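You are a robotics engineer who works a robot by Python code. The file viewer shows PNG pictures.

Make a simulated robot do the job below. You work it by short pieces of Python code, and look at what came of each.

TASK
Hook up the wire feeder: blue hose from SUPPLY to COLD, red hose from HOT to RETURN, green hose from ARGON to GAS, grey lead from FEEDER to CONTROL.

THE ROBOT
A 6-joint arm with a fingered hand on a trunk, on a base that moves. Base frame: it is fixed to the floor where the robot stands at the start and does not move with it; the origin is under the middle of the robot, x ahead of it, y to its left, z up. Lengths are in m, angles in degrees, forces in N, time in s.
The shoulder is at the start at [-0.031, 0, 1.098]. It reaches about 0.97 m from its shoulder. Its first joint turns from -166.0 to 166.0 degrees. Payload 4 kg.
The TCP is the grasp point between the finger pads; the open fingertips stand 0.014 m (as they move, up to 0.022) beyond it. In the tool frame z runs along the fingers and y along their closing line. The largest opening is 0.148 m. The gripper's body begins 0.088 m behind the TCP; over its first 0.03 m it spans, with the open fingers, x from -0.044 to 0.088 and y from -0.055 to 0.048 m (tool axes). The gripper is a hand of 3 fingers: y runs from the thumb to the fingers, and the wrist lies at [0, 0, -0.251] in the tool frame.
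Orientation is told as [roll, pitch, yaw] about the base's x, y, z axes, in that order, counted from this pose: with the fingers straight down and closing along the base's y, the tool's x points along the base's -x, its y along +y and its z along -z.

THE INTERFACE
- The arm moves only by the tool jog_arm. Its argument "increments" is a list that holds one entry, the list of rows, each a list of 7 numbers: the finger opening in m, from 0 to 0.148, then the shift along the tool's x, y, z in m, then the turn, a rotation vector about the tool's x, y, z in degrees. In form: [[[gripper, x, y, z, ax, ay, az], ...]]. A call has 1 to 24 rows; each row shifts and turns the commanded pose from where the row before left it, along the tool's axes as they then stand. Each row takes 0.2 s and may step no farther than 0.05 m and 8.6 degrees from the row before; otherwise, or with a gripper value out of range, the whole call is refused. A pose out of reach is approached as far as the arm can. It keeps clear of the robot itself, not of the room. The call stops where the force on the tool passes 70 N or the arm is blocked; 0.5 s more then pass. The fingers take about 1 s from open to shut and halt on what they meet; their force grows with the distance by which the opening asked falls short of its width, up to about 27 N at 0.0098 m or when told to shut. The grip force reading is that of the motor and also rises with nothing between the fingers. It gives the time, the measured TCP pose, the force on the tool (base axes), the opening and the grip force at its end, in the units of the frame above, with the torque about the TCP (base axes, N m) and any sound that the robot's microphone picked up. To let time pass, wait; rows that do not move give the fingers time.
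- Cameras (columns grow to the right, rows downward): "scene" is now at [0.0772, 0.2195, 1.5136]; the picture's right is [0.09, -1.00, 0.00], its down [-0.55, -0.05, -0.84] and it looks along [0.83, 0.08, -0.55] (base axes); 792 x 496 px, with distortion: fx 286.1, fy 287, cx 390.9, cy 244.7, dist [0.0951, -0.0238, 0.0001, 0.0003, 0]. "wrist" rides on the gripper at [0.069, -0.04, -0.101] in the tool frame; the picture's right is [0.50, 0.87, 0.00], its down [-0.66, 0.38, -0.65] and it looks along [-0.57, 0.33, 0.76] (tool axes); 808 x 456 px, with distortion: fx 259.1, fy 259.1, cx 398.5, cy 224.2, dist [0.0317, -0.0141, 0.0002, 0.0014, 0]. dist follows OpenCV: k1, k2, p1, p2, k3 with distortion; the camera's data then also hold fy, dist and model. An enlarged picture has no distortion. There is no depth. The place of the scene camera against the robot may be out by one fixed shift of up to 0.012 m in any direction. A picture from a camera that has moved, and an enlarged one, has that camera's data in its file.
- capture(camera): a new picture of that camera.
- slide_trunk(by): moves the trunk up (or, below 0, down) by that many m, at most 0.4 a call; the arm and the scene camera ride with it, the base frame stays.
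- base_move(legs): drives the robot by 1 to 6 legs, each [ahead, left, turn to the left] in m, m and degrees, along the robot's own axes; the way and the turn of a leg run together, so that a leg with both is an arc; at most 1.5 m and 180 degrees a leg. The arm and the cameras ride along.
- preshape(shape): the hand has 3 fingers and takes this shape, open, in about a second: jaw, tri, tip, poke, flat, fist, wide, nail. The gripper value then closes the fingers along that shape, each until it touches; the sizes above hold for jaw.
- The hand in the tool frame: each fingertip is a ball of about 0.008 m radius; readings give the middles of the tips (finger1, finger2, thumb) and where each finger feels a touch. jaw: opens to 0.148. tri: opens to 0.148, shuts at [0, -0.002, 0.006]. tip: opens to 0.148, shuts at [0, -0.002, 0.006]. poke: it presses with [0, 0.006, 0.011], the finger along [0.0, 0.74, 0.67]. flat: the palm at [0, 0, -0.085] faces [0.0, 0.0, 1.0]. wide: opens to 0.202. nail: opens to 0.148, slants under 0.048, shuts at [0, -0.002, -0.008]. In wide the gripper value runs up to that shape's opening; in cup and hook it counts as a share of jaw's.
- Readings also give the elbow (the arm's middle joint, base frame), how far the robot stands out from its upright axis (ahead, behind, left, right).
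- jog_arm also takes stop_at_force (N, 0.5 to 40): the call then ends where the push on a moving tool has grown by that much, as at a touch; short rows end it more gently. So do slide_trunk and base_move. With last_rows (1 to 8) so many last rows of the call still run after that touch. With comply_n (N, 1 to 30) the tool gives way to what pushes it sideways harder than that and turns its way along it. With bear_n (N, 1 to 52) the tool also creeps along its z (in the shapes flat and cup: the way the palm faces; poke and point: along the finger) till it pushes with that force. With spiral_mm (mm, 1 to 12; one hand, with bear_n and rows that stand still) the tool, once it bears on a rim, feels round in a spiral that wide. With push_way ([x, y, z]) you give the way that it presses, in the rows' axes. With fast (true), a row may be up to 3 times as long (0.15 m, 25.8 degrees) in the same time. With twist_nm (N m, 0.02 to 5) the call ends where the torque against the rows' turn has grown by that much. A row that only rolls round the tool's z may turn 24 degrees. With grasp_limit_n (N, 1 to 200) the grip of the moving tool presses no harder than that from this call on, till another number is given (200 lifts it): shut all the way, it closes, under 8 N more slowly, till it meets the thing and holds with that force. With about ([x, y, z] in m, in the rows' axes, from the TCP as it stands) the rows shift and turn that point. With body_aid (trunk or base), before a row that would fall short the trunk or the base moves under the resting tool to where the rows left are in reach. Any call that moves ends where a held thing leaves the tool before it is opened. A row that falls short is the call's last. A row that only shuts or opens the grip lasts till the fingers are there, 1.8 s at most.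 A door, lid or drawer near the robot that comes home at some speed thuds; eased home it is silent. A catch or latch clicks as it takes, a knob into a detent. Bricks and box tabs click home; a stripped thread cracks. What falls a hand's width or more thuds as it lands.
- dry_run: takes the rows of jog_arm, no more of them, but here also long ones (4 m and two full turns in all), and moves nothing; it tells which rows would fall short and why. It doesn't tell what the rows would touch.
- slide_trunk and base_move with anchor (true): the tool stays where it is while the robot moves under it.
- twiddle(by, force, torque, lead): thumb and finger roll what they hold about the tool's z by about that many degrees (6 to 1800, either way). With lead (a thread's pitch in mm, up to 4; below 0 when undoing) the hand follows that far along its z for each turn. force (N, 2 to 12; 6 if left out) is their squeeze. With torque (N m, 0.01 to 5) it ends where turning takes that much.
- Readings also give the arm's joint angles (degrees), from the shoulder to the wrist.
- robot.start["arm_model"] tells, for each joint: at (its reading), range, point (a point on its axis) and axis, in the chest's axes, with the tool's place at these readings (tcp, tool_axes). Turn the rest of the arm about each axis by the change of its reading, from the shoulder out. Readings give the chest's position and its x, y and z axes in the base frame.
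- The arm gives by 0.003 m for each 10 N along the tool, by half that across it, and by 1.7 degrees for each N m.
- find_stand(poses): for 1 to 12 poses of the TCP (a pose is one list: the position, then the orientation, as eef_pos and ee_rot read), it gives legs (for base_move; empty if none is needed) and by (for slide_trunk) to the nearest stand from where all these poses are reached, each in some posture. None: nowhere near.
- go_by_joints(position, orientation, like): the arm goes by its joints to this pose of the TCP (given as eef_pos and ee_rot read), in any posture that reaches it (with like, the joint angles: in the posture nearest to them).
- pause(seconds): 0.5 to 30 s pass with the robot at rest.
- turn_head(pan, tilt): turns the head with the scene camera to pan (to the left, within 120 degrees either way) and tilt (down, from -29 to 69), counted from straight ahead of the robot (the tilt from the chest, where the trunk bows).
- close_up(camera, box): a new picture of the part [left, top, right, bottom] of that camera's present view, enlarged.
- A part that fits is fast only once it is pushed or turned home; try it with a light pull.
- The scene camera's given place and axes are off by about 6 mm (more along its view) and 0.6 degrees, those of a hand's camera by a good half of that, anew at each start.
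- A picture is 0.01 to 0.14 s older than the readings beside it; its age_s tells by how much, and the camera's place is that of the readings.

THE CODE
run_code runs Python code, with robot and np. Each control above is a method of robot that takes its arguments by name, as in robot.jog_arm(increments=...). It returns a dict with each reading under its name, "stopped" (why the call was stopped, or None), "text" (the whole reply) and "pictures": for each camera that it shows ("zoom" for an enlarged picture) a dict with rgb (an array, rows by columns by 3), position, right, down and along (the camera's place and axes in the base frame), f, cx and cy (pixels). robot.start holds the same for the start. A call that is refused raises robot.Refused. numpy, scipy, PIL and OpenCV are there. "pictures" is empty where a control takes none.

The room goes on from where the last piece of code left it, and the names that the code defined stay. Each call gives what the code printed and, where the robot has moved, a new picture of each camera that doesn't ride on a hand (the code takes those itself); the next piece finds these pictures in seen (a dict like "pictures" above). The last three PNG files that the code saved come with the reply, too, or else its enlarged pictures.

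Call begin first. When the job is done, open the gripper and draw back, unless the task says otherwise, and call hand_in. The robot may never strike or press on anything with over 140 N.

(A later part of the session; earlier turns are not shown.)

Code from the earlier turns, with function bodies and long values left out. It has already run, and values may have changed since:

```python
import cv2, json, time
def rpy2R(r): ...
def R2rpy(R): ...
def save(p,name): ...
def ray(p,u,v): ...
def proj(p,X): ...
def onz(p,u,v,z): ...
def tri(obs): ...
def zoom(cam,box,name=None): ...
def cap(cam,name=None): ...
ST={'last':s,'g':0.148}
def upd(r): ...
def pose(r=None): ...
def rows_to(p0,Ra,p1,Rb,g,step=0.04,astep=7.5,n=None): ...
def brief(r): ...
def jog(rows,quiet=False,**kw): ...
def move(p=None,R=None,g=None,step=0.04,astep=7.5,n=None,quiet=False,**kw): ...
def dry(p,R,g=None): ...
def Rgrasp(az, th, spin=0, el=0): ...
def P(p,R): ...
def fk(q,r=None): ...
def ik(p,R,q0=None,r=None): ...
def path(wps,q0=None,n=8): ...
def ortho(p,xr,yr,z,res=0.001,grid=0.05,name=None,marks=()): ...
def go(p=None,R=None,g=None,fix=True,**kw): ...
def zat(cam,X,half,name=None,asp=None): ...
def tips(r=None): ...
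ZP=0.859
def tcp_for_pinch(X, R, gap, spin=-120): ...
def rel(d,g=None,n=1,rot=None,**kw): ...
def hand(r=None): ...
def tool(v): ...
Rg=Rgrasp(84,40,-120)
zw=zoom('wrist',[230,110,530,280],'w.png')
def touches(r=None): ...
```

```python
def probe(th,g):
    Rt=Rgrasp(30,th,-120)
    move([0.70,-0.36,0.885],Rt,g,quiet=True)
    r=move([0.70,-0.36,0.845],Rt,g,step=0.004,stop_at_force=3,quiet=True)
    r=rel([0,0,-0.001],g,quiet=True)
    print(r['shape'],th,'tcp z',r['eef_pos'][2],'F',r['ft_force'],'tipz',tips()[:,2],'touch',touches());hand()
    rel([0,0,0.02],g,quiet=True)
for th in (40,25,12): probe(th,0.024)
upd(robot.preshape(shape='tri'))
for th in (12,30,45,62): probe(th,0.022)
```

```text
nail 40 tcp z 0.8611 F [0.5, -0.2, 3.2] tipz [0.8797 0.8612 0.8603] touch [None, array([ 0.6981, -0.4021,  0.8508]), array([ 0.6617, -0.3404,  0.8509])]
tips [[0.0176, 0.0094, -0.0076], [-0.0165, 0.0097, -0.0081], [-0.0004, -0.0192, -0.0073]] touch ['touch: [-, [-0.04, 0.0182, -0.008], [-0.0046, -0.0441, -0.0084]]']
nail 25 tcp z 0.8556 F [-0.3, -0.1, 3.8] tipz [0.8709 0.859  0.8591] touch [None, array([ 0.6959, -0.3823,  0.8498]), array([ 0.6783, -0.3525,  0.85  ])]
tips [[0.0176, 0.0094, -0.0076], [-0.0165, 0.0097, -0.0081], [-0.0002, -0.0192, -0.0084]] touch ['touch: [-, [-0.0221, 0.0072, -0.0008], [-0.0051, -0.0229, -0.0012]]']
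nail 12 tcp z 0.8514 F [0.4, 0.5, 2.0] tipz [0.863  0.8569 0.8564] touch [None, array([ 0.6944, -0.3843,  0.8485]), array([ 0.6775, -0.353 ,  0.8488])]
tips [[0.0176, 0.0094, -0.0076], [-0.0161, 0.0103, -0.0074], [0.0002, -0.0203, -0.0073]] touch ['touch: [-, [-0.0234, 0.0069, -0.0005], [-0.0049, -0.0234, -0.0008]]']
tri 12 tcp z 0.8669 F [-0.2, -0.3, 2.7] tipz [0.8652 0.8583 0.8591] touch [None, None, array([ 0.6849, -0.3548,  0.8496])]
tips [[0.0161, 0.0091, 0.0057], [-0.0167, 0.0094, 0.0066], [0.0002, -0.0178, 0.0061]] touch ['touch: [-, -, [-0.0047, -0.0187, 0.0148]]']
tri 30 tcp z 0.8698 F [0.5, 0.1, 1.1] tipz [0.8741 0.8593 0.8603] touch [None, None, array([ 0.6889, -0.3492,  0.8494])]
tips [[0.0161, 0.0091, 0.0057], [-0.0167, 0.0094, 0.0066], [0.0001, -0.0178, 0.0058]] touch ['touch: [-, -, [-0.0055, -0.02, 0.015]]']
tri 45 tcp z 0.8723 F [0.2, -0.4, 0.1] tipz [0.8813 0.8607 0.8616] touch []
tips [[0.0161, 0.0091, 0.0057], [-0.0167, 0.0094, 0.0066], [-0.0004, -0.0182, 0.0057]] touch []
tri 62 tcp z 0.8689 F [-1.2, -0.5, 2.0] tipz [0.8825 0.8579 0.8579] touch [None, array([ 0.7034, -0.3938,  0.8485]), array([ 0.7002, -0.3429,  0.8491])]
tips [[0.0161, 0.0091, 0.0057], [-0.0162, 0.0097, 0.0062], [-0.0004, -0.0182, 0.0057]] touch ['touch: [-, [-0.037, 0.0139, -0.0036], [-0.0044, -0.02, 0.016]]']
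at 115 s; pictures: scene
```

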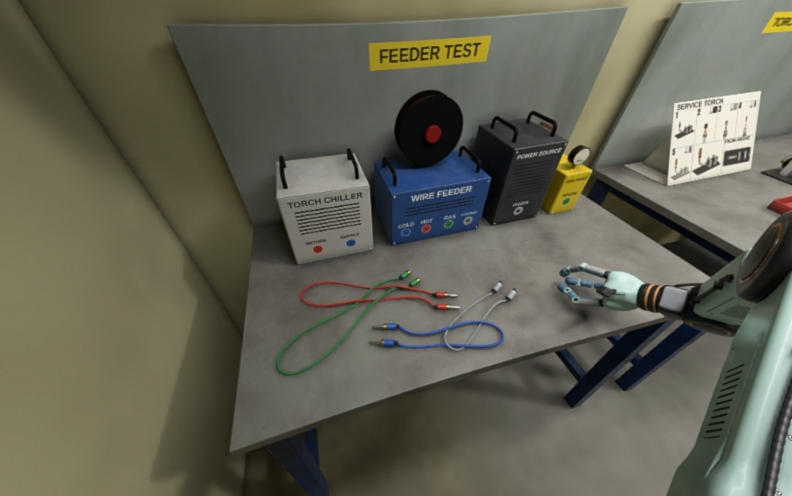

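```python
Rt=Rgrasp(30,30,-120)
move([0.70,-0.36,0.885],Rt,0.022,quiet=True)
r=move([0.70,-0.36,0.845],Rt,0.022,step=0.004,stop_at_force=4,quiet=True)
r=rel([0,0,-0.002]);hand()
a=np.array([np.cos(np.radians(30)),np.sin(np.radians(30)),0])
for i in range(5):
    r=jog([[0.022]+tool(-0.004*a)+[0,0,0]],quiet=True);F=np.array(r['ft_force']);print(F,round(np.hypot(*F[:2])/F[2],2),r['fingertips'])
rel([0,0,0.04],n=2)
```

```text
t 118.4 pos [0.7, -0.3609, 0.8695] rot [16.0, 26.0, -116.5] F [-0.3, 0.3, 4.3] T [0.08, 0.07, -0.04] gap 0.0223 gf 0.1 J [50.9, 45.3, 0.0, 84.3, -128.6, -48.3, 130.4]  
tips [[0.0161, 0.0091, 0.0057], [-0.0156, 0.01, 0.0066], [0.0003, -0.0181, 0.0063]] touch ['touch: [-, -, [-0.0052, -0.0197, 0.015]]']
[0.9 1.2 2.9] 0.52 [[0.0161, 0.0091, 0.0057], [-0.0162, 0.0087, 0.0051], [-0.0003, -0.0181, 0.0049]]
[ 1.  -0.1  5. ] 0.2 [[0.0161, 0.0091, 0.0057], [-0.0154, 0.0099, 0.0065], [-0.0003, -0.0181, 0.0049]]
[1.9 0.3 4.8] 0.4 [[0.0161, 0.0091, 0.0057], [-0.0154, 0.0099, 0.0065], [-0.0003, -0.0181, 0.0049]]
[2.5 1.6 7.7] 0.39 [[0.0161, 0.0091, 0.0057], [-0.0154, 0.0099, 0.0065], [-0.0003, -0.0181, 0.0049]]
[2.2 0.8 6.6] 0.35 [[0.0161, 0.0091, 0.0057], [-0.0165, 0.0083, 0.0054], [-0.0005, -0.0193, 0.006]]
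t 122.3 pos [0.6824, -0.3719, 0.9075] rot [16.0, 25.8, -116.4] F [0.0, -0.2, -0.4] T [-0.01, 0.0, -0.01] gap 0.0229 gf 0.1 J [53.2, 41.3, 0.0, 85.6, -130.9, -51.4, 131.7]
at 122 s; pictures: scene
```

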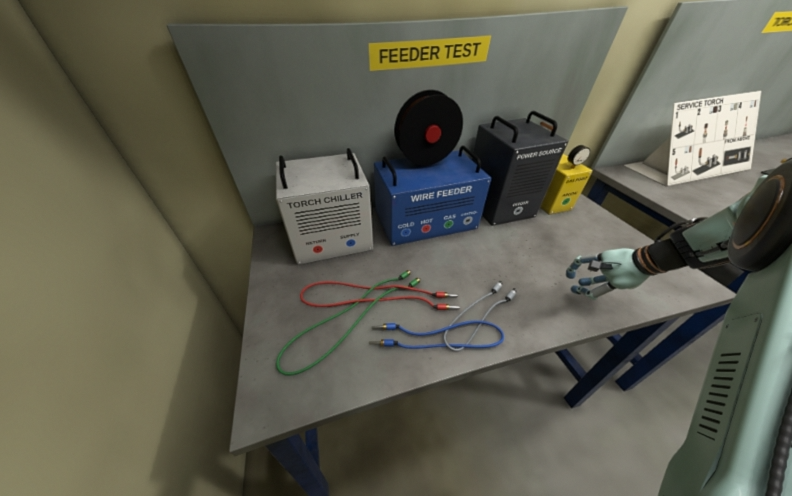

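```python
ZT=0.8495;ZP=0.8575
go([0.70,-0.3,0.98],Rgrasp(40,50,-120),0.022,fix=False)
Rg=Rgrasp(85,59,-120)
go([0.64,0.06,0.95],Rg,0.022,fix=False)
X=np.array([0.6445,0.123,0.858])
T=tcp_for_pinch(X,Rg,0.022)
go(T+[0,0,0.016],Rg,0.022)
r=move(T+[0,0,-0.005],Rg,0.022,step=0.002,stop_at_force=4);rel([0,0,-0.002]);hand();print(tips())
r=jog([[0.0,0,0,0,0,0,0]]*3,grasp_limit_n=3);hand();print(tips())
for i in range(5):
    r=jog([[0.0]+tool([0,0,0.003])+[0,0,0]]);hand()
    if r['stopped']: break
zw=zoom('wrist',[280,110,500,260],'w.png')
zt=zat('scene',pose()[0],45,'a.png')
```

```text
t 123.4 pos [0.7011, -0.3018, 0.9792] rot [30.9, 41.5, -97.9] F [0.9, 0.2, 0.3] T [0.0, 0.01, 0.02] gap 0.0224 gf 0.1 J [54.3, 37.1, 0.0, 90.8, -113.7, -66.4, 113.0]  
t 125.8 pos [0.6389, 0.0615, 0.9502] rot [39.6, 48.1, -46.8] F [0.4, 0.5, 0.6] T [0.01, -0.01, 0.03] gap 0.0224 gf 0.0 J [23.4, 31.6, 0.0, 111.0, -113.3, -71.3, 89.8]  
t 127.3 pos [0.6465, 0.1235, 0.8854] rot [39.5, 47.4, -47.3] F [0.4, 0.5, -0.6] T [-0.01, 0.0, -0.01] gap 0.0224 gf 0.1 J [15.3, 38.8, 0.0, 111.4, -103.8, -64.0, 83.4]  
t 130.0 pos [0.6446, 0.1235, 0.8684] rot [39.8, 48.1, -46.6] F [0.9, 0.6, 2.2] T [-0.02, -0.05, -0.01] gap 0.0224 gf 0.0 J [15.4, 41.3, 0.0, 110.6, -103.4, -64.4, 81.7] STOP: stopped in row 11: the force on the tool changed by as much as was asked; the commanded pose now lies on the row's line, as far along as the tool got
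t 130.6 pos [0.6443, 0.1235, 0.8682] rot [39.9, 48.2, -46.5] F [-0.8, 1.4, 9.7] T [0.03, 0.02, 0.01] gap 0.022 gf 0.0 J [15.4, 41.5, 0.0, 110.5, -103.3, -64.5, 81.6]  
tips [[0.0161, 0.0091, 0.0057], [-0.016, 0.0099, 0.0055], [-0.0002, -0.0171, 0.0054]] touch ['touch: [-, [-0.0227, 0.0087, 0.0111], [-0.0044, -0.019, 0.0141]]']
[[0.6454 0.1378 0.8812]
 [0.6608 0.1223 0.8577]
 [0.6296 0.1249 0.858 ]]
t 131.7 pos [0.6432, 0.1227, 0.8685] rot [39.9, 48.2, -46.5] F [0.5, 0.1, 6.4] T [0.04, 0.03, -0.03] gap 0.0121 gf 3.1 J [15.4, 41.6, 0.0, 110.5, -103.3, -64.5, 81.6]  
tips [[0.0078, 0.0035, 0.007], [-0.0143, 0.01, 0.0058], [-0.0003, -0.0147, 0.005]] touch ['touch: [[0.0033, 0.0013, 0.0099], [-0.0162, 0.0068, 0.0078], [-0.0043, -0.0149, 0.0099]]']
[[0.6432 0.1331 0.8722]
 [0.659  0.1226 0.8591]
 [0.6307 0.1242 0.8594]]
t 132.3 pos [0.6458, 0.1241, 0.8686] rot [39.8, 48.1, -46.6] F [-0.3, 0.2, 0.5] T [0.01, 0.02, 0.02] gap 0.013 gf 3.2 J [15.4, 41.4, 0.0, 110.4, -103.5, -64.4, 81.8]  
tips [[0.0074, 0.0042, 0.0055], [-0.0143, 0.01, 0.0058], [-0.0002, -0.0151, 0.0059]] touch ['touch: [[0.0027, 0.001, 0.0092], [-0.0102, 0.0039, 0.0053], [-0.0031, -0.0105, 0.0057]]']
t 132.9 pos [0.6464, 0.1226, 0.8727] rot [39.8, 48.1, -46.6] F [0.4, -0.7, -0.3] T [-0.03, -0.05, 0.01] gap 0.013 gf 3.0 J [15.4, 40.9, 0.0, 110.6, -103.6, -64.5, 82.1]  
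tips [[0.0074, 0.0042, 0.0055], [-0.014, 0.0095, 0.0061], [-0.0002, -0.0151, 0.0059]] touch ['touch: [[0.0019, 0.0014, 0.008], [-0.011, 0.0045, 0.0056], [-0.0023, -0.0099, 0.0058]]']
t 133.4 pos [0.6437, 0.1228, 0.8744] rot [39.8, 48.1, -46.6] F [0.7, -0.1, -0.1] T [0.02, 0.0, -0.05] gap 0.0131 gf 2.5 J [15.6, 40.5, 0.0, 110.7, -103.9, -64.6, 82.4]  
tips [[0.0074, 0.0042, 0.0055], [-0.014, 0.0095, 0.0061], [-0.0002, -0.0151, 0.0059]] touch ['touch: [[0.002, 0.0004, 0.0074], [-0.0121, 0.0044, 0.0063], [-0.003, -0.0102, 0.0052]]']
t 134.4 pos [0.644, 0.123, 0.8803] rot [39.8, 48.1, -46.6] F [0.2, 0.2, -1.0] T [0.02, 0.02, 0.01] gap 0.0136 gf 3.0 J [15.6, 39.9, 0.0, 111.1, -104.0, -64.7, 82.7]  
tips [[0.0074, 0.0042, 0.0055], [-0.014, 0.0095, 0.0061], [0.0004, -0.0154, 0.0048]] touch ['touch: [[0.0019, 0.0006, 0.0087], [-0.0108, 0.004, 0.0061], [-0.0026, -0.0098, 0.0061]]']
t 134.8 pos [0.6446, 0.123, 0.8806] rot [39.8, 48.1, -46.6] F [-0.1, -0.4, 0.2] T [0.02, -0.02, 0.01] gap 0.0136 gf 3.1 J [15.6, 39.7, 0.0, 111.0, -104.1, -64.8, 83.0]  
tips [[0.0074, 0.0042, 0.0055], [-0.014, 0.0095, 0.0061], [0.0004, -0.0154, 0.0048]] touch ['touch: [[0.0019, 0.0015, 0.0081], [-0.0109, 0.004, 0.0055], [-0.0028, -0.0102, 0.0059]]']
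at 135 s; pictures: scene, w.png, a.png
```

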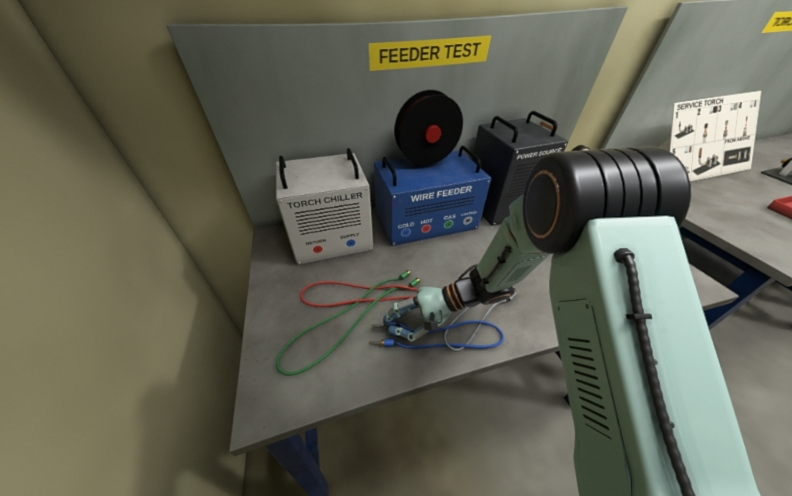

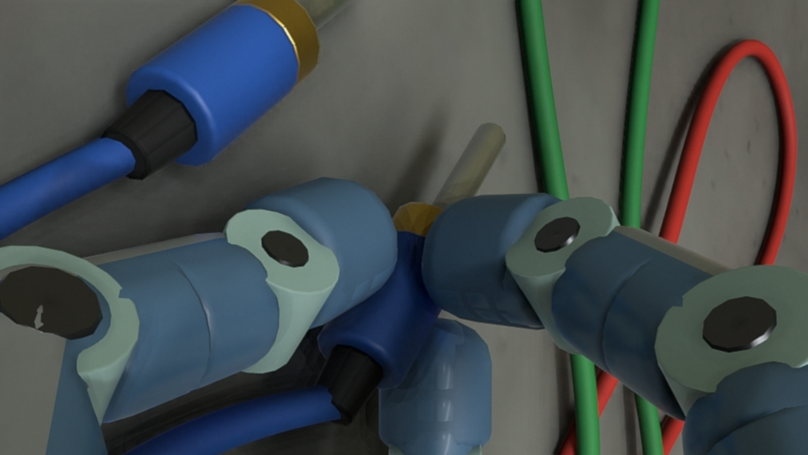

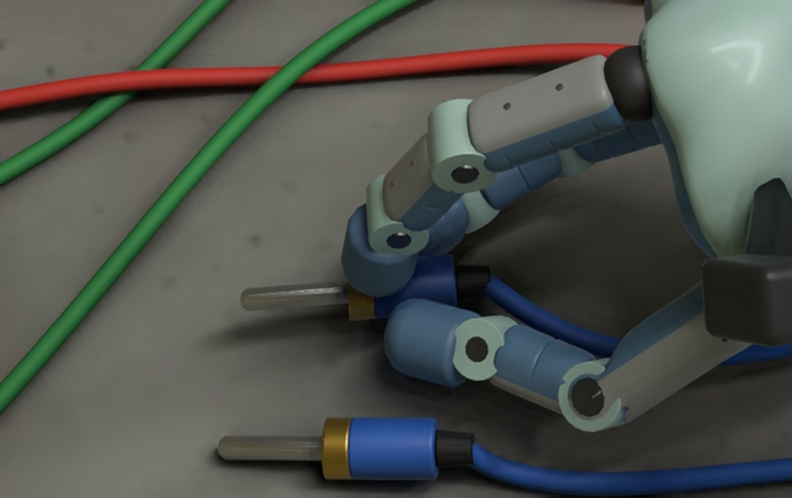

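```python
r=upd(robot.pause(seconds=10));brief(r);hand()
zw0=zoom('wrist',[330,150,470,250],'a.png')
for f in (4.5,6,8):
    r=jog([[0.0,0,0,0,0,0,0]]*10,grasp_limit_n=f);hand()
    if r['stopped']: break
zw=zoom('wrist',[330,150,470,250],'w.png')
```

```text
t 144.9 pos [0.6447, 0.123, 0.8806] rot [39.8, 48.1, -46.6] F [-0.9, -0.1, -0.1] T [-0.02, 0.02, 0.01] gap 0.0122 gf 2.6 J [15.6, 39.7, 0.0, 111.0, -104.1, -64.8, 83.0]  
tips [[0.0072, 0.0029, 0.0057], [-0.014, 0.0095, 0.0061], [-0.0001, -0.0157, 0.0061]] touch ['touch: [[0.0023, -0.0003, 0.0084], [-0.0119, 0.0042, 0.0058], [-0.0023, -0.0107, 0.0063]]']
t 147.0 pos [0.6447, 0.123, 0.8806] rot [39.8, 48.1, -46.6] F [0.8, 0.9, 0.0] T [0.01, -0.02, -0.03] gap 0.0122 gf 3.5 J [15.6, 39.7, 0.0, 111.0, -104.1, -64.8, 83.0]  
tips [[0.0072, 0.0029, 0.0057], [-0.014, 0.0095, 0.0061], [-0.0001, -0.0157, 0.0061]] touch ['touch: [[0.0014, 0.0001, 0.0088], [-0.0102, 0.0038, 0.0061], [-0.0031, -0.01, 0.0067]]']
t 149.1 pos [0.6447, 0.123, 0.8806] rot [39.8, 48.1, -46.6] F [0.6, -0.1, -0.8] T [-0.01, -0.01, -0.04] gap 0.0123 gf 4.7 J [15.6, 39.7, 0.0, 111.0, -104.1, -64.8, 83.0]  
tips [[0.0072, 0.0029, 0.0057], [-0.014, 0.0095, 0.0061], [0.0005, -0.015, 0.0048]] touch ['touch: [[0.0015, 0.0004, 0.0092], [-0.0113, 0.0039, 0.0059], [-0.0035, -0.0098, 0.0054]]']
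t 151.2 pos [0.6447, 0.123, 0.8806] rot [39.8, 48.1, -46.6] F [0.3, 0.6, 0.2] T [-0.02, 0.03, 0.01] gap 0.0125 gf 5.3 J [15.6, 39.7, 0.0, 111.0, -104.1, -64.8, 83.0]  
tips [[0.0072, 0.0029, 0.0057], [-0.0128, 0.009, 0.0064], [0.0005, -0.015, 0.0048]] touch ['touch: [[0.0018, -0.0005, 0.0084], [-0.0118, 0.0044, 0.0065], [-0.0027, -0.01, 0.0066]]']
at 151 s; pictures: scene, a.png, w.png
```

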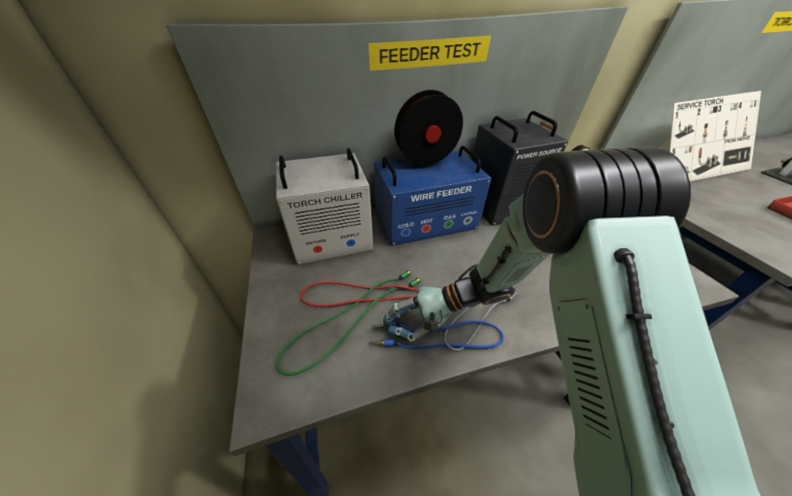

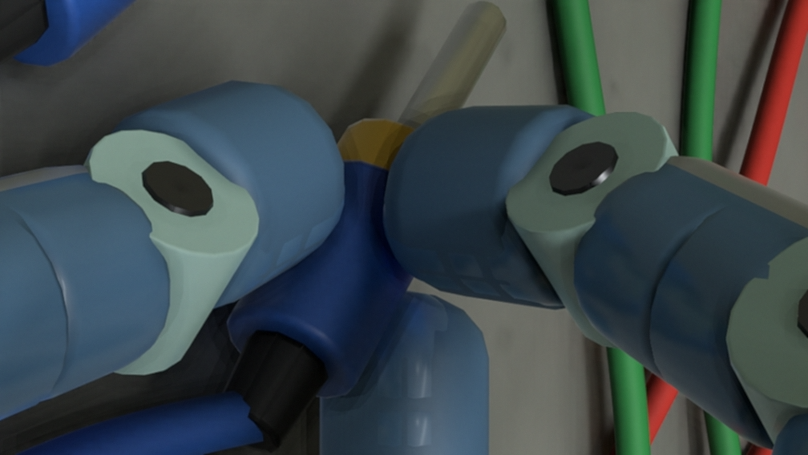

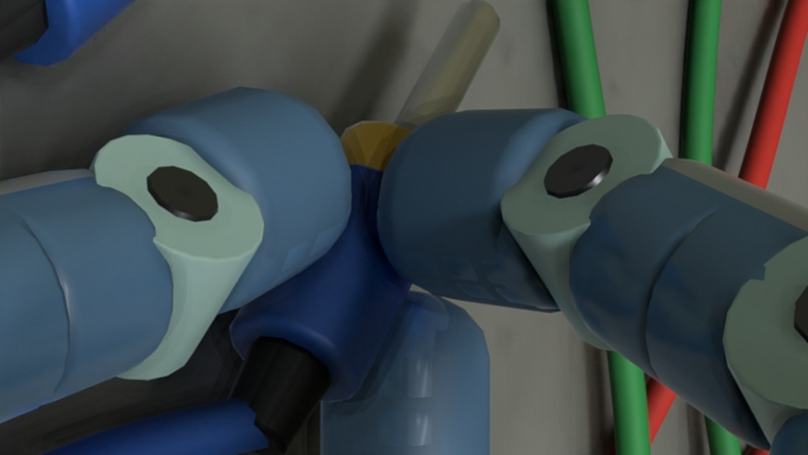

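```python
for f in (8,8,10,10):
    r=jog([[0.0,0,0,0,0,0,0]]*12,grasp_limit_n=f);hand()
    if r['stopped']: break
zw=zoom('wrist',[330,150,470,250],'w.png')
```

```text
t 153.7 pos [0.6447, 0.123, 0.8806] rot [39.8, 48.1, -46.6] F [0.7, 0.3, -0.6] T [0.01, 0.06, -0.01] gap 0.0125 gf 5.8 J [15.6, 39.7, 0.0, 111.0, -104.1, -64.8, 83.0]  
tips [[0.0072, 0.0029, 0.0057], [-0.0128, 0.009, 0.0064], [0.0005, -0.015, 0.0048]] touch ['touch: [[0.002, -0.0005, 0.0081], [-0.0107, 0.0035, 0.0057], [-0.0027, -0.0105, 0.0057]]']
t 156.2 pos [0.6447, 0.123, 0.8806] rot [39.8, 48.1, -46.6] F [0.2, 0.1, -0.4] T [0.03, 0.01, 0.0] gap 0.0127 gf 5.6 J [15.6, 39.7, 0.0, 111.0, -104.1, -64.8, 83.0]  
tips [[0.0065, 0.0031, 0.0052], [-0.0128, 0.009, 0.0064], [0.0005, -0.015, 0.0048]] touch ['touch: [[0.0008, 0.0004, 0.008], [-0.0109, 0.004, 0.0058], [-0.0031, -0.0101, 0.0056]]']
t 158.7 pos [0.6447, 0.123, 0.8806] rot [39.8, 48.1, -46.6] F [-0.1, 0.6, -1.6] T [0.01, 0.0, 0.02] gap 0.0123 gf 6.9 J [15.6, 39.7, 0.0, 111.0, -104.1, -64.8, 83.0]  
tips [[0.0065, 0.0031, 0.0052], [-0.0128, 0.009, 0.0064], [0.0005, -0.015, 0.0048]] touch ['touch: [[0.0007, 0.0003, 0.0085], [-0.0113, 0.0039, 0.0056], [-0.0027, -0.0095, 0.0061]]']
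t 161.2 pos [0.6447, 0.123, 0.8806] rot [39.8, 48.1, -46.6] F [0.4, 0.0, -0.5] T [0.03, -0.05, 0.01] gap 0.0123 gf 7.2 J [15.6, 39.7, 0.0, 111.0, -104.1, -64.8, 83.0]  
tips [[0.0065, 0.0031, 0.0052], [-0.0128, 0.009, 0.0064], [0.0005, -0.015, 0.0048]] touch ['touch: [[0.0011, 0.0001, 0.008], [-0.0106, 0.0044, 0.0063], [-0.0029, -0.0093, 0.0055]]']
at 161 s; pictures: scene, w.png
```

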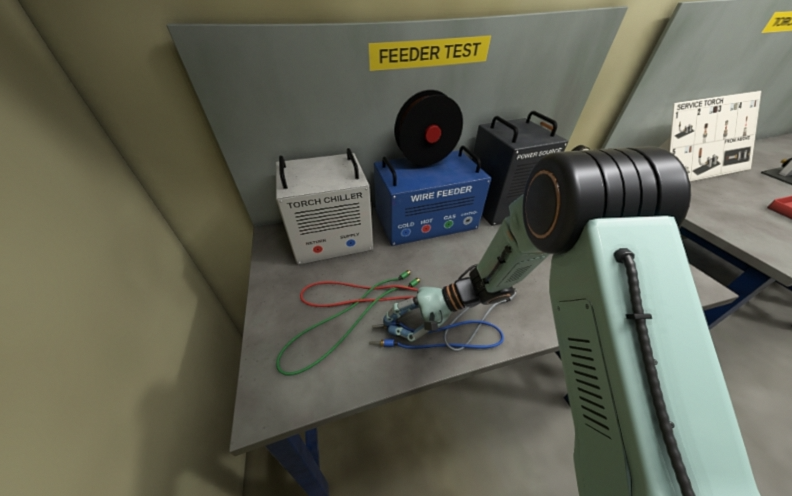

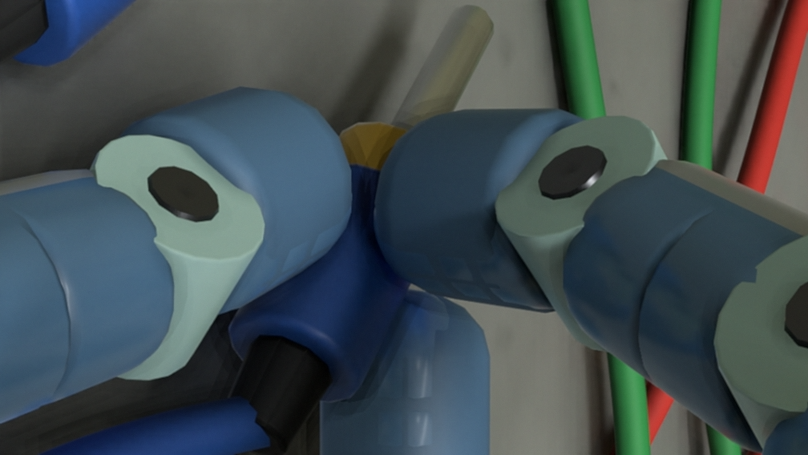

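```python
path([([0.66,0.05,1.0],Rgrasp(80,59,-120)),([0.70,-0.08,1.15],Rgrasp(70,62,-120)),([0.72,-0.15,1.3],Rgrasp(60,70,-120)),([0.72,-0.2,1.45],Rgrasp(50,80,-120)),([0.72,-0.2,1.55],Rgrasp(50,85,-120))],n=4)
move([0.66,0.05,1.0],Rgrasp(80,59,-120),step=0.015);hand()
move([0.70,-0.08,1.15],Rgrasp(70,62,-120),step=0.015);hand()
zt=zoom('scene',[330,200,570,380],'a.png')
```

```text
[0.66 0.05 1.  ] [  25.   26.  110. -112.  -72.   97.] err 0.000 min|J6| 66 
[ 0.7  -0.08  1.15] [  40.   21.   92. -115.  -88.  116.] err 0.000 min|J6| 76 
[ 0.72 -0.15  1.3 ] [  48.   20.   75. -105.  -98.  135.] err 0.000 min|J6| 91 
[ 0.72 -0.2   1.45] [ 56.  21.  58. -92. -99. 155.] err 0.000 min|J6| 99 
[ 0.72 -0.2   1.55] [ 57.  30.  28. -83. -98. 176.] err 0.000 min|J6| 98 LIMIT
t 163.6 pos [0.6596, 0.0495, 1.0019] rot [40.2, 48.2, -51.3] F [0.1, -0.3, 0.5] T [0.02, 0.03, -0.01] gap 0.0118 gf 6.6 J [24.9, 26.1, 0.0, 110.0, -112.2, -72.6, 96.8]  
tips [[0.0065, 0.0031, 0.0052], [-0.0139, 0.0074, 0.0061], [0.0005, -0.015, 0.0048]] touch ['touch: [[0.0005, 0.0004, 0.0082], [-0.0108, 0.0029, 0.0057], [-0.0033, -0.0101, 0.0063]]']
t 166.6 pos [0.6905, -0.0523, 1.1215] rot [42.3, 49.2, -57.8] F [0.1, 0.5, 0.7] T [0.0, -0.03, -0.03] gap 0.0 gf 0.8 J [36.8, 20.9, 0.0, 97.1, -115.5, -84.9, 112.4] STOP: stopped in row 13: the held thing left the tool; the commanded pose is now the measured one
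tips [[0.0052, 0.0034, 0.007], [-0.0092, 0.0042, 0.0071], [-0.0007, -0.0102, 0.0061]] touch []
at 168 s; pictures: scene, a.png
```

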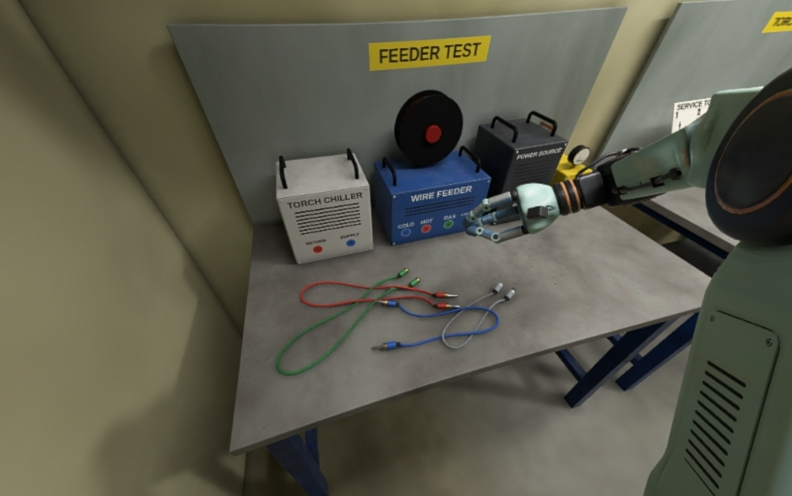

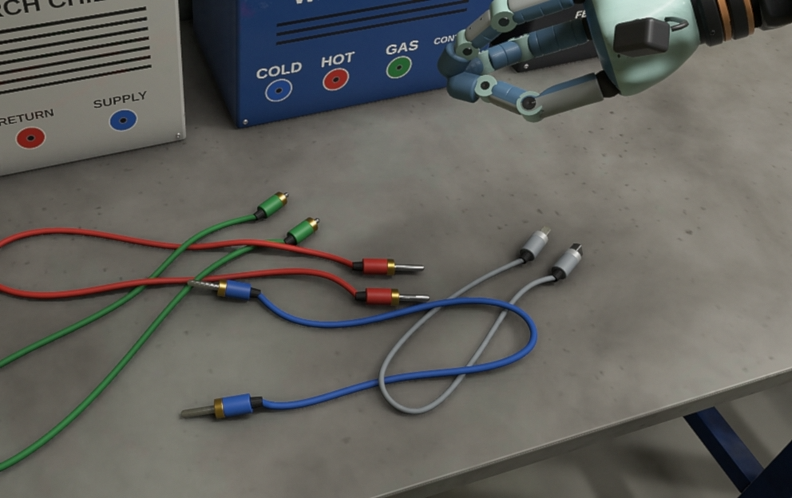

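```python
upd(robot.preshape(shape='jaw'));ST['g']=0.148
go([0.62,-0.03,1.08],Rgrasp(60,35,-120),0.148,fix=False)
pw=cap('wrist','w.png')
pz=zoom('scene',[260,250,540,400])
ortho(pz,(0.45,0.9),(-0.35,0.42),0.853,0.0007,0.05,'a.png');
zt=zoom('scene',[365,265,465,325],'b.png')
```

```text
t 171.6 pos [0.6199, -0.0326, 1.0804] rot [19.5, 30.0, -84.8] F [0.5, -0.1, -0.5] T [-0.02, 0.01, 0.02] gap 0.1479 gf 0.1 J [29.3, 2.1, 0.0, 116.5, -132.1, -58.5, 130.4]
at 172 s; pictures: scene, w.png, a.png, b.png
```

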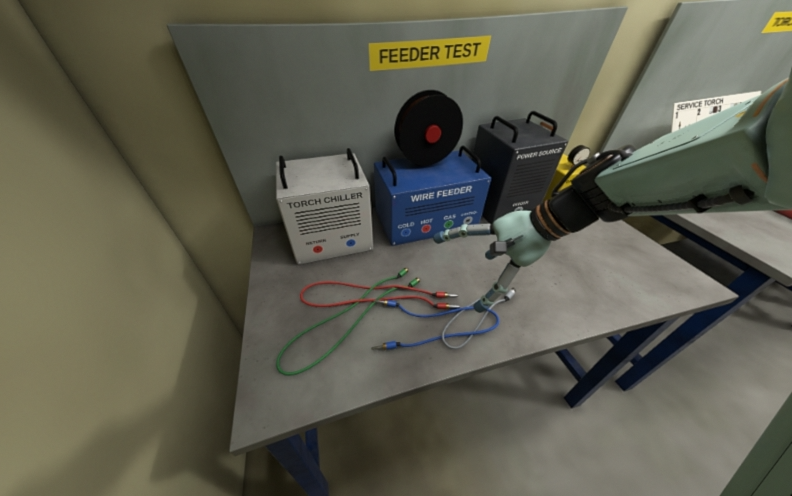

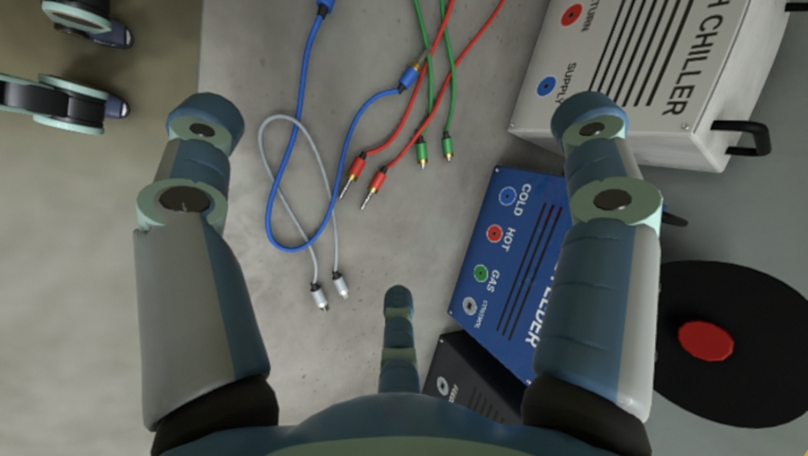

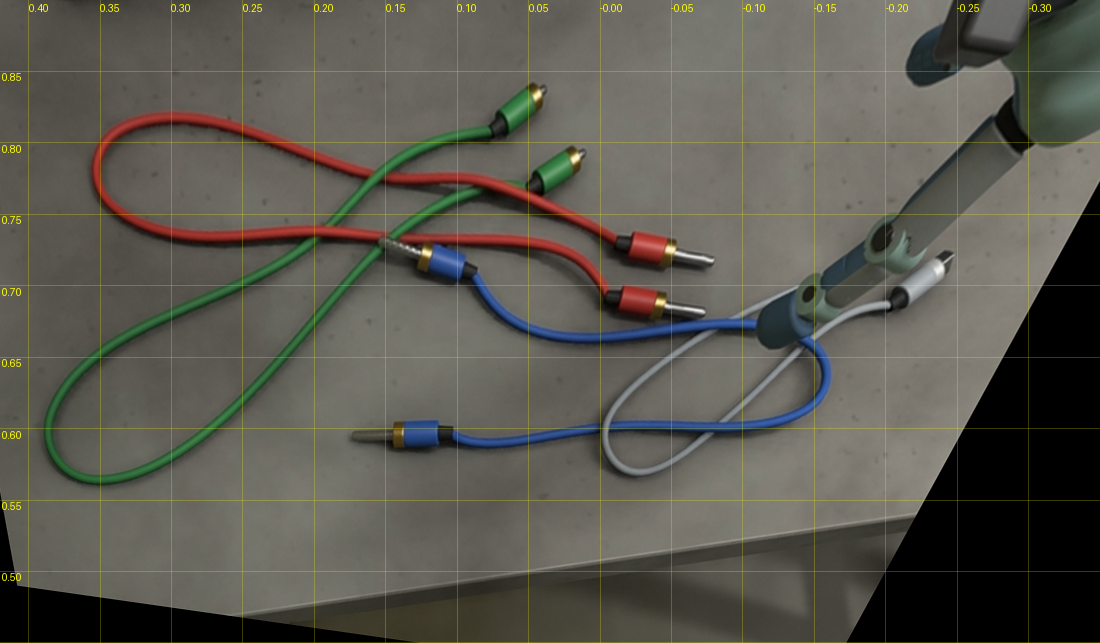

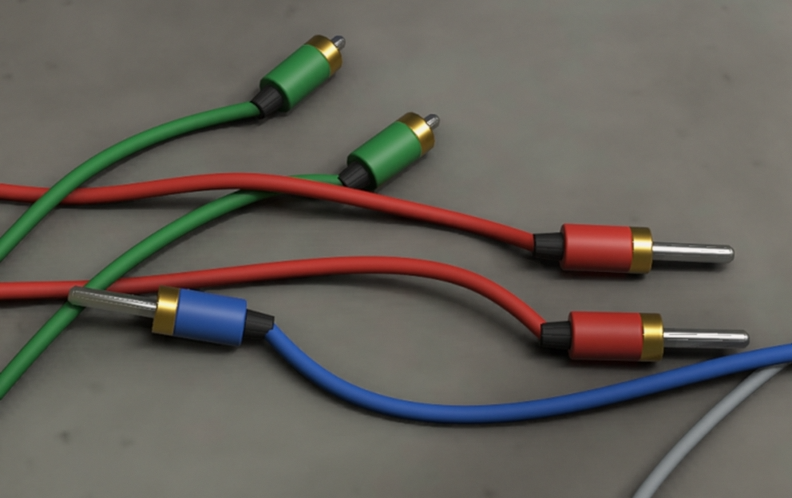

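```python
go([0.62,-0.03,1.2],Rgrasp(60,35,-120),0.03,fix=False)
Rv=rpy2R([0,0,-98])
q,e=ik(np.array([0.70,-0.03,1.15]),Rv,[0,10,0,80,0,80,0]);print(q,e)
r=upd(robot.go_by_joints(position=[0.70,-0.03,1.15],orientation=[0,0,-98],like=[float(x) for x in q]));brief(r)
go([0.715,-0.03,0.93],Rv,0.05)
zw=zat('wrist',[0.71,-0.035,ZP],150,'w.png')
ortho(zw,(0.65,0.78),(-0.1,0.04),ZP,0.0002,0.01,'a.png',marks=tips());
```

```text
t 172.7 pos [0.6192, -0.0305, 1.1984] rot [19.2, 29.3, -85.0] F [-0.2, -0.4, 0.2] T [-0.01, 0.0, 0.0] gap 0.097 gf 0.0 J [30.0, -4.5, 0.0, 103.7, -139.2, -72.7, 144.9]  
[ 8.8415 14.5843  0.     77.3138  1.3781 79.3401  5.8767] 7.097272327716581e-08
t 177.2 pos [0.6994, -0.0298, 1.1511] rot [-0.1, 0.1, -97.9] F [0.9, 1.1, -0.3] T [-0.01, 0.0, 0.01] gap 0.0305 gf 0.2 J [9.0, 14.8, 0.0, 76.9, 1.5, 79.6, 5.8]  
t 179.6 pos [0.7132, -0.0306, 0.9321] rot [-0.1, -0.3, -98.1] F [0.4, -0.5, 1.0] T [-0.01, 0.0, -0.03] gap 0.0504 gf 0.0 J [8.2, 28.2, 0.0, 93.0, 1.2, 50.1, 6.0]
at 180 s; pictures: scene, w.png, a.png
```

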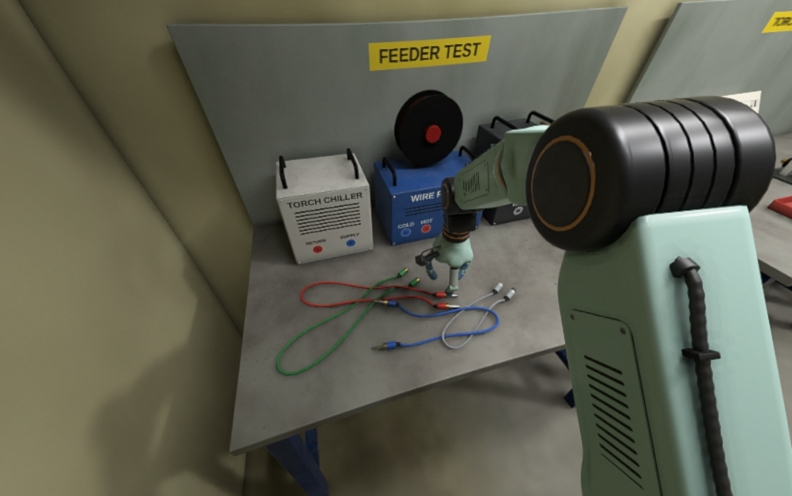

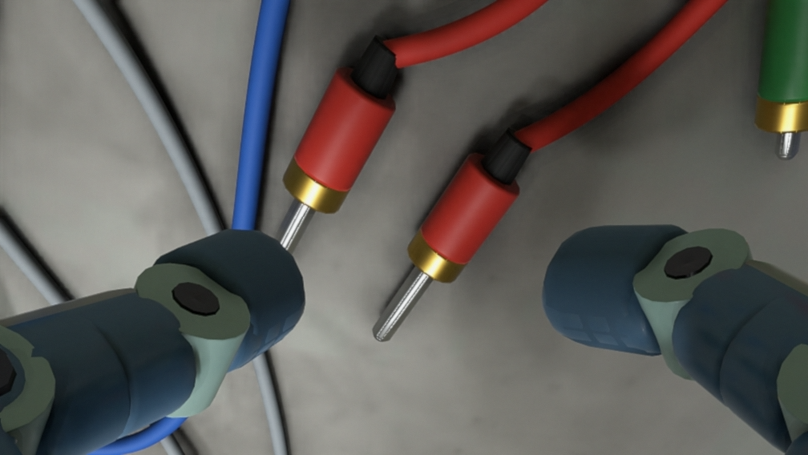

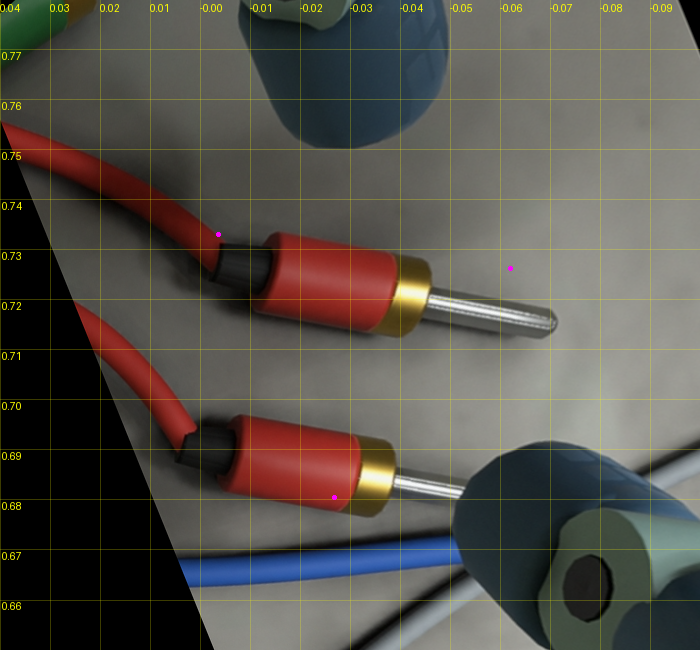

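```python
def side_tcp(X,R,gap):
    r=gap/2+0.008
    return np.array(X)-R@np.array([0,-r/4,0.006])
Rv=rpy2R([0,0,-99.5])
T=side_tcp([0.723,-0.0275,0.8585],Rv,0.03)
go(T+[0,0,0.022],Rv,0.03)
r=move(T+[0,0,-0.004],Rv,0.03,step=0.003,stop_at_force=3);hand();print(tips())
r=jog([[0.0,0,0,0,0,0,0]]*5,grasp_limit_n=12);hand();print(tips())
zw=zoom('wrist',[300,130,500,260],'w.png')
for i in range(3):
    r=jog([[0.0]+tool([0,0,0.005])+[0,0,0]]);hand()
    if r['stopped']: break
zw=zoom('wrist',[300,130,500,260],'a.png')
```

```text
t 181.1 pos [0.7275, -0.0289, 0.8863] rot [-0.1, 0.1, -99.6] F [0.2, -0.4, -0.5] T [0.01, -0.01, -0.04] gap 0.0303 gf 0.0 J [8.1, 33.9, 0.0, 90.8, 1.9, 46.6, 7.1]  
t 183.4 pos [0.7279, -0.0291, 0.865] rot [-0.1, 0.1, -99.6] F [0.4, -0.5, 0.4] T [-0.03, -0.01, 0.0] gap 0.0301 gf 0.0 J [8.1, 36.0, 0.0, 90.9, 2.0, 44.3, 7.1] STOP: stopped in row 9: the force on the tool changed by as much as was asked; the commanded pose now lies on the row's line, as far along as the tool got
tips [[0.0201, 0.0119, 0.0066], [-0.0197, 0.0127, 0.006], [0.0006, -0.0232, 0.0062]] touch ['touch: [-, [-0.019, 0.0095, 0.015], -]']
[[ 0.743  -0.0113  0.8584]
 [ 0.7371 -0.0506  0.8589]
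 [ 0.7051 -0.0246  0.8588]]
t 185.1 pos [0.7282, -0.0287, 0.8651] rot [-0.1, -0.2, -99.3] F [0.1, 0.3, 0.9] T [-0.04, 0.0, 0.01] gap 0.0197 gf 12.0 J [7.9, 36.0, 0.0, 90.9, 1.4, 44.4, 7.3]  
tips [[0.0054, 0.0063, 0.0021], [-0.0061, 0.0074, 0.0016], [0.0004, -0.0192, 0.0053]] touch ['touch: [[0.0044, 0.0029, 0.004], [-0.0041, 0.0036, 0.0046], [-0.0002, -0.0132, 0.0072]]']
[[ 0.7353 -0.0244  0.863 ]
 [ 0.7345 -0.0359  0.8635]
 [ 0.7093 -0.0252  0.8598]]
t 186.0 pos [0.7283, -0.0286, 0.8696] rot [-0.1, -0.2, -99.3] F [0.7, -0.4, 0.0] T [0.02, 0.03, 0.0] gap 0.0196 gf 12.2 J [7.8, 35.6, 0.0, 90.8, 1.4, 44.8, 7.4]  
tips [[0.0054, 0.0063, 0.0021], [-0.0061, 0.0074, 0.0016], [0.0004, -0.0192, 0.0053]] touch ['touch: [[0.0037, 0.0032, 0.0034], [-0.0042, 0.0033, 0.0039], [-0.0004, -0.0139, 0.0065]]']
t 186.6 pos [0.7288, -0.0292, 0.8756] rot [-0.1, -0.2, -99.3] F [0.4, 0.0, -0.5] T [-0.01, 0.0, -0.02] gap 0.0196 gf 11.8 J [7.8, 35.1, 0.0, 90.8, 1.4, 45.4, 7.4]  
tips [[0.0054, 0.0063, 0.0021], [-0.0061, 0.0074, 0.0016], [0.0004, -0.0192, 0.0053]] touch ['touch: [[0.0037, 0.0033, 0.0046], [-0.0036, 0.0035, 0.0038], [0.0013, -0.0138, 0.0068]]']
t 187.1 pos [0.7288, -0.0277, 0.8796] rot [-0.1, -0.2, -99.3] F [-0.1, -0.4, -0.9] T [-0.04, 0.01, -0.03] gap 0.0196 gf 11.7 J [7.8, 34.5, 0.0, 90.9, 1.4, 45.9, 7.4]  
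tips [[0.0067, 0.0075, 0.0029], [-0.0061, 0.0074, 0.0016], [0.0004, -0.0192, 0.0053]] touch ['touch: [[0.0039, 0.0028, 0.0038], [-0.0041, 0.0032, 0.0045], [0.0004, -0.0137, 0.0078]]']
at 187 s; pictures: scene, w.png, a.png
```

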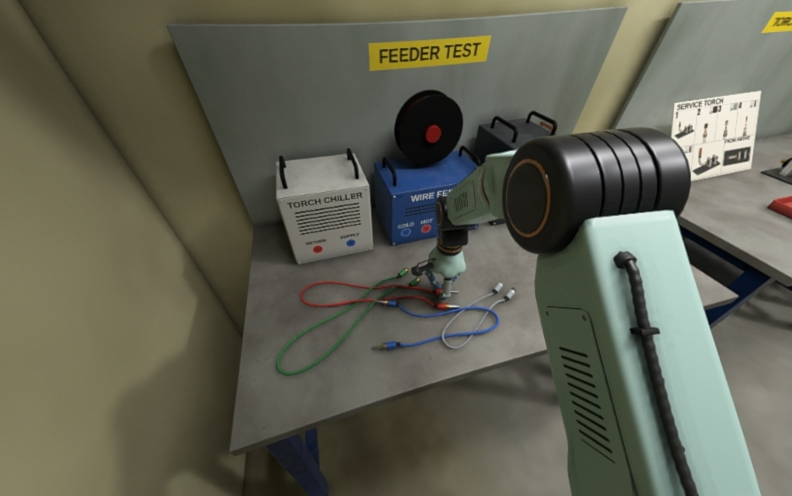

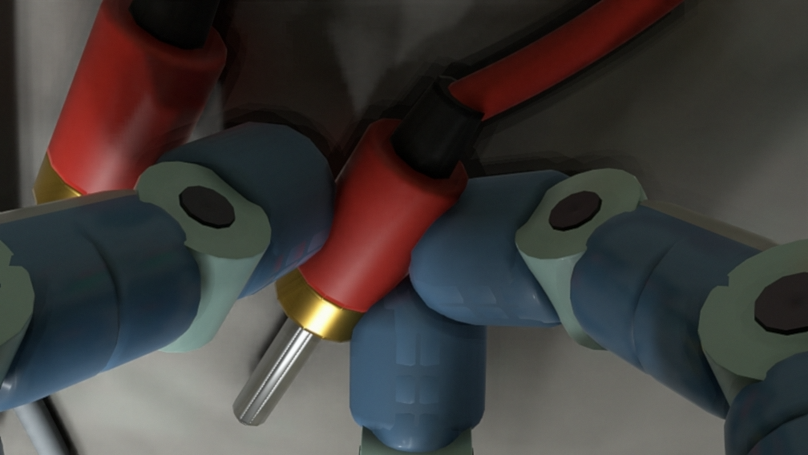

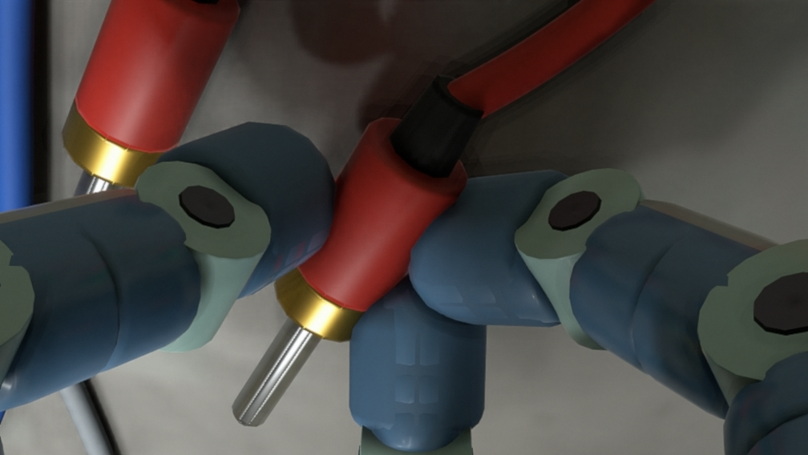

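```python
def topview(name='a.png',box=(250,200,570,400),xr=(0.45,0.98),yr=(-0.35,0.45),res=0.0008):
    pz=zoom('scene',box);ortho(pz,xr,yr,0.853,res,0.05,name);return pz
move([0.76,0.02,0.98],[0,0,-75],step=0.015);hand()
zoom('scene',[280,190,500,350],'a.png')
move([0.80,0.10,1.09],[0,0,-40],step=0.015);hand()
zoom('scene',[260,160,500,350],'b.png');
```

```text
t 189.2 pos [0.7589, 0.0198, 0.9804] rot [0.2, -0.1, -74.9] F [0.7, 0.0, 0.5] T [-0.01, 0.01, 0.0] gap 0.0197 gf 11.7 J [3.2, 30.7, 0.0, 79.0, 0.4, 61.3, -11.6]  
tips [[0.0057, 0.007, 0.0018], [-0.0061, 0.0074, 0.0016], [0.0004, -0.0192, 0.0053]] touch ['touch: [[0.0042, 0.0034, 0.0038], [-0.0039, 0.0032, 0.003], [-0.0004, -0.0145, 0.007]]']
t 191.6 pos [0.7999, 0.1, 1.0894] rot [0.1, 0.3, -40.5] F [-0.2, -0.2, -0.6] T [-0.05, -0.04, 0.01] gap 0.0194 gf 12.1 J [-4.1, 37.1, 0.0, 48.5, -0.4, 85.6, -38.8]  
tips [[0.0057, 0.007, 0.0018], [-0.0061, 0.0074, 0.0016], [0.0004, -0.0192, 0.0053]] touch ['touch: [-, -, [-0.0003, -0.014, 0.007]]']
at 192 s; pictures: scene, a.png, b.png
```

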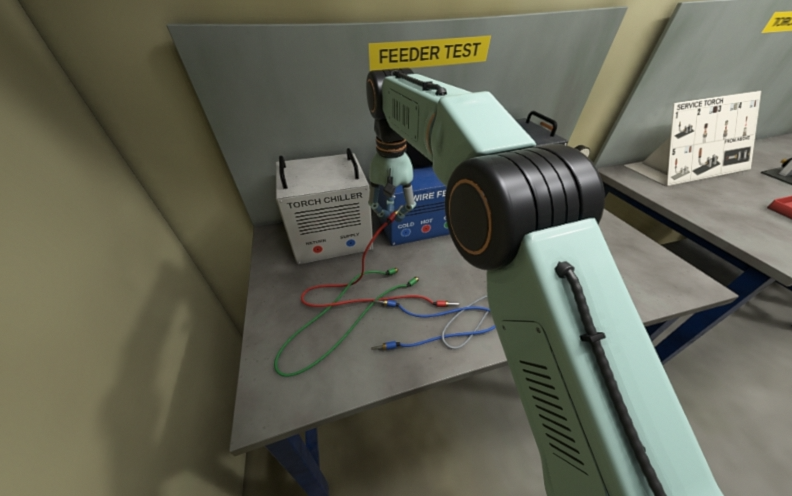

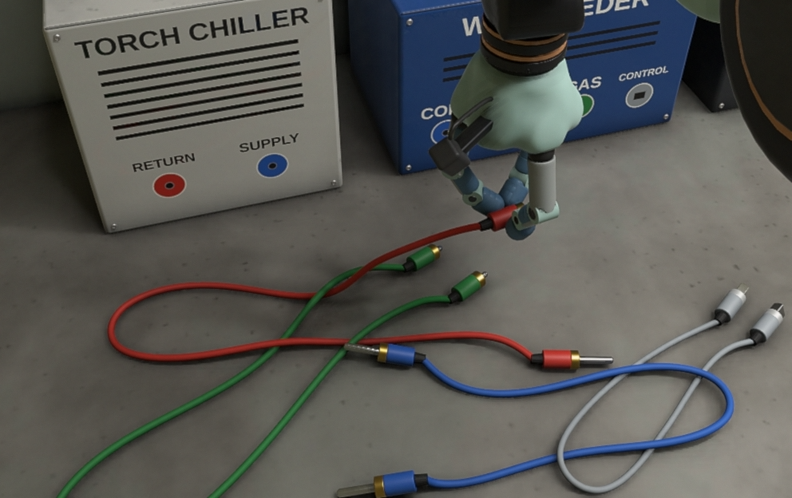

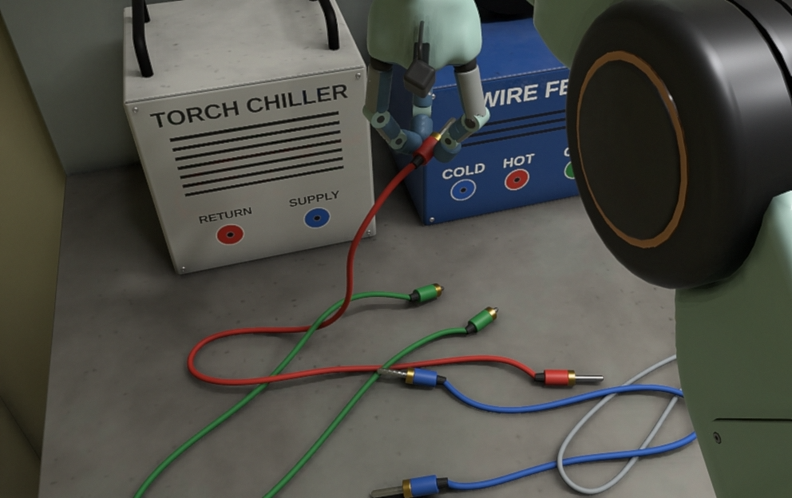

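```python
path([([0.84,0.2,1.19],rpy2R([0,-30,-10])),([0.85,0.28,1.27],rpy2R([0,-45,10]))],n=4)
move([0.84,0.2,1.19],[0,-30,-10],step=0.015);hand()
zoom('scene',[240,140,480,350],'b.png');
```

```text
[0.84 0.2  1.19] [-19.  28.  56. -22.  64. -50.] err 0.000 min|J6| 64 
[0.85 0.28 1.27] [-24.  23.  57. -22.  50. -64.] err 0.000 min|J6| 50 
t 194.2 pos [0.8386, 0.1993, 1.1936] rot [-0.3, -30.0, -9.3] F [0.6, -0.6, -1.2] T [-0.02, 0.0, -0.02] gap 0.0194 gf 12.4 J [-18.7, 27.6, 0.0, 54.9, -21.5, 65.2, -50.8]  
tips [[0.0057, 0.007, 0.0018], [-0.0061, 0.0074, 0.0016], [0.0004, -0.0192, 0.0053]] touch ['touch: [-, -, [-0.0002, -0.0139, 0.0072]]']
at 194 s; pictures: scene, b.png
```

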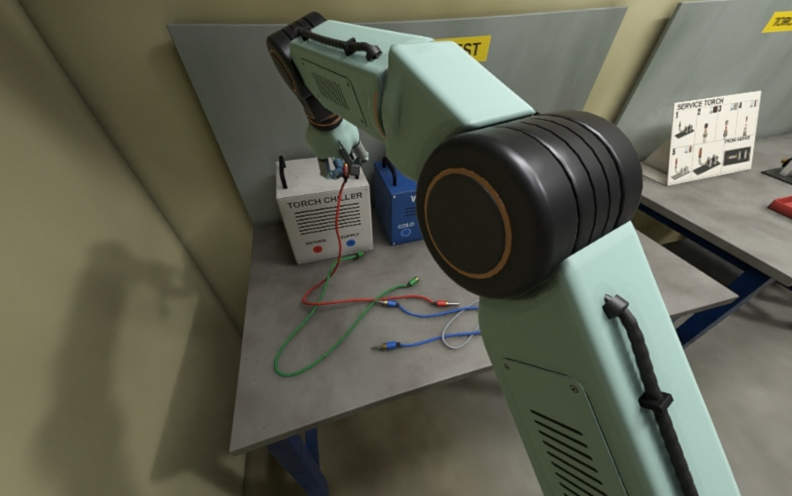

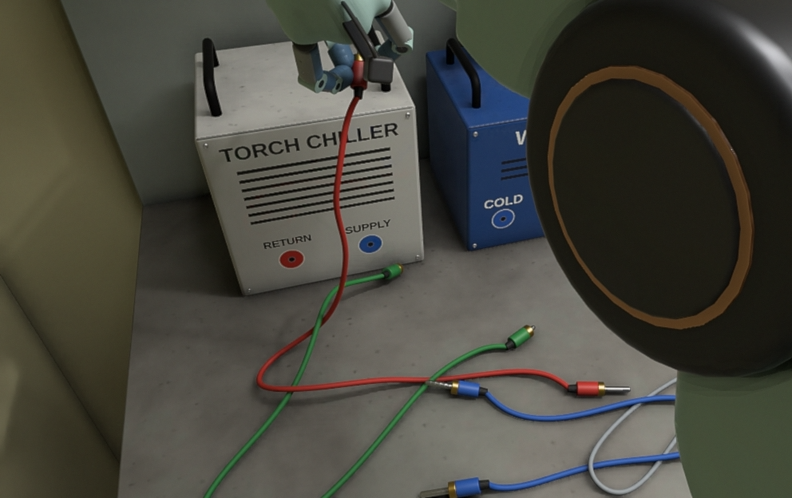

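```python
pw=cap('wrist','w.png')
zs=zoom('scene',[285,225,405,315],'b.png')
zw=zat('wrist',[0.8,0.2,0.9],110,'a.png')
```

```text
at 194 s; pictures: w.png, b.png, a.png
```

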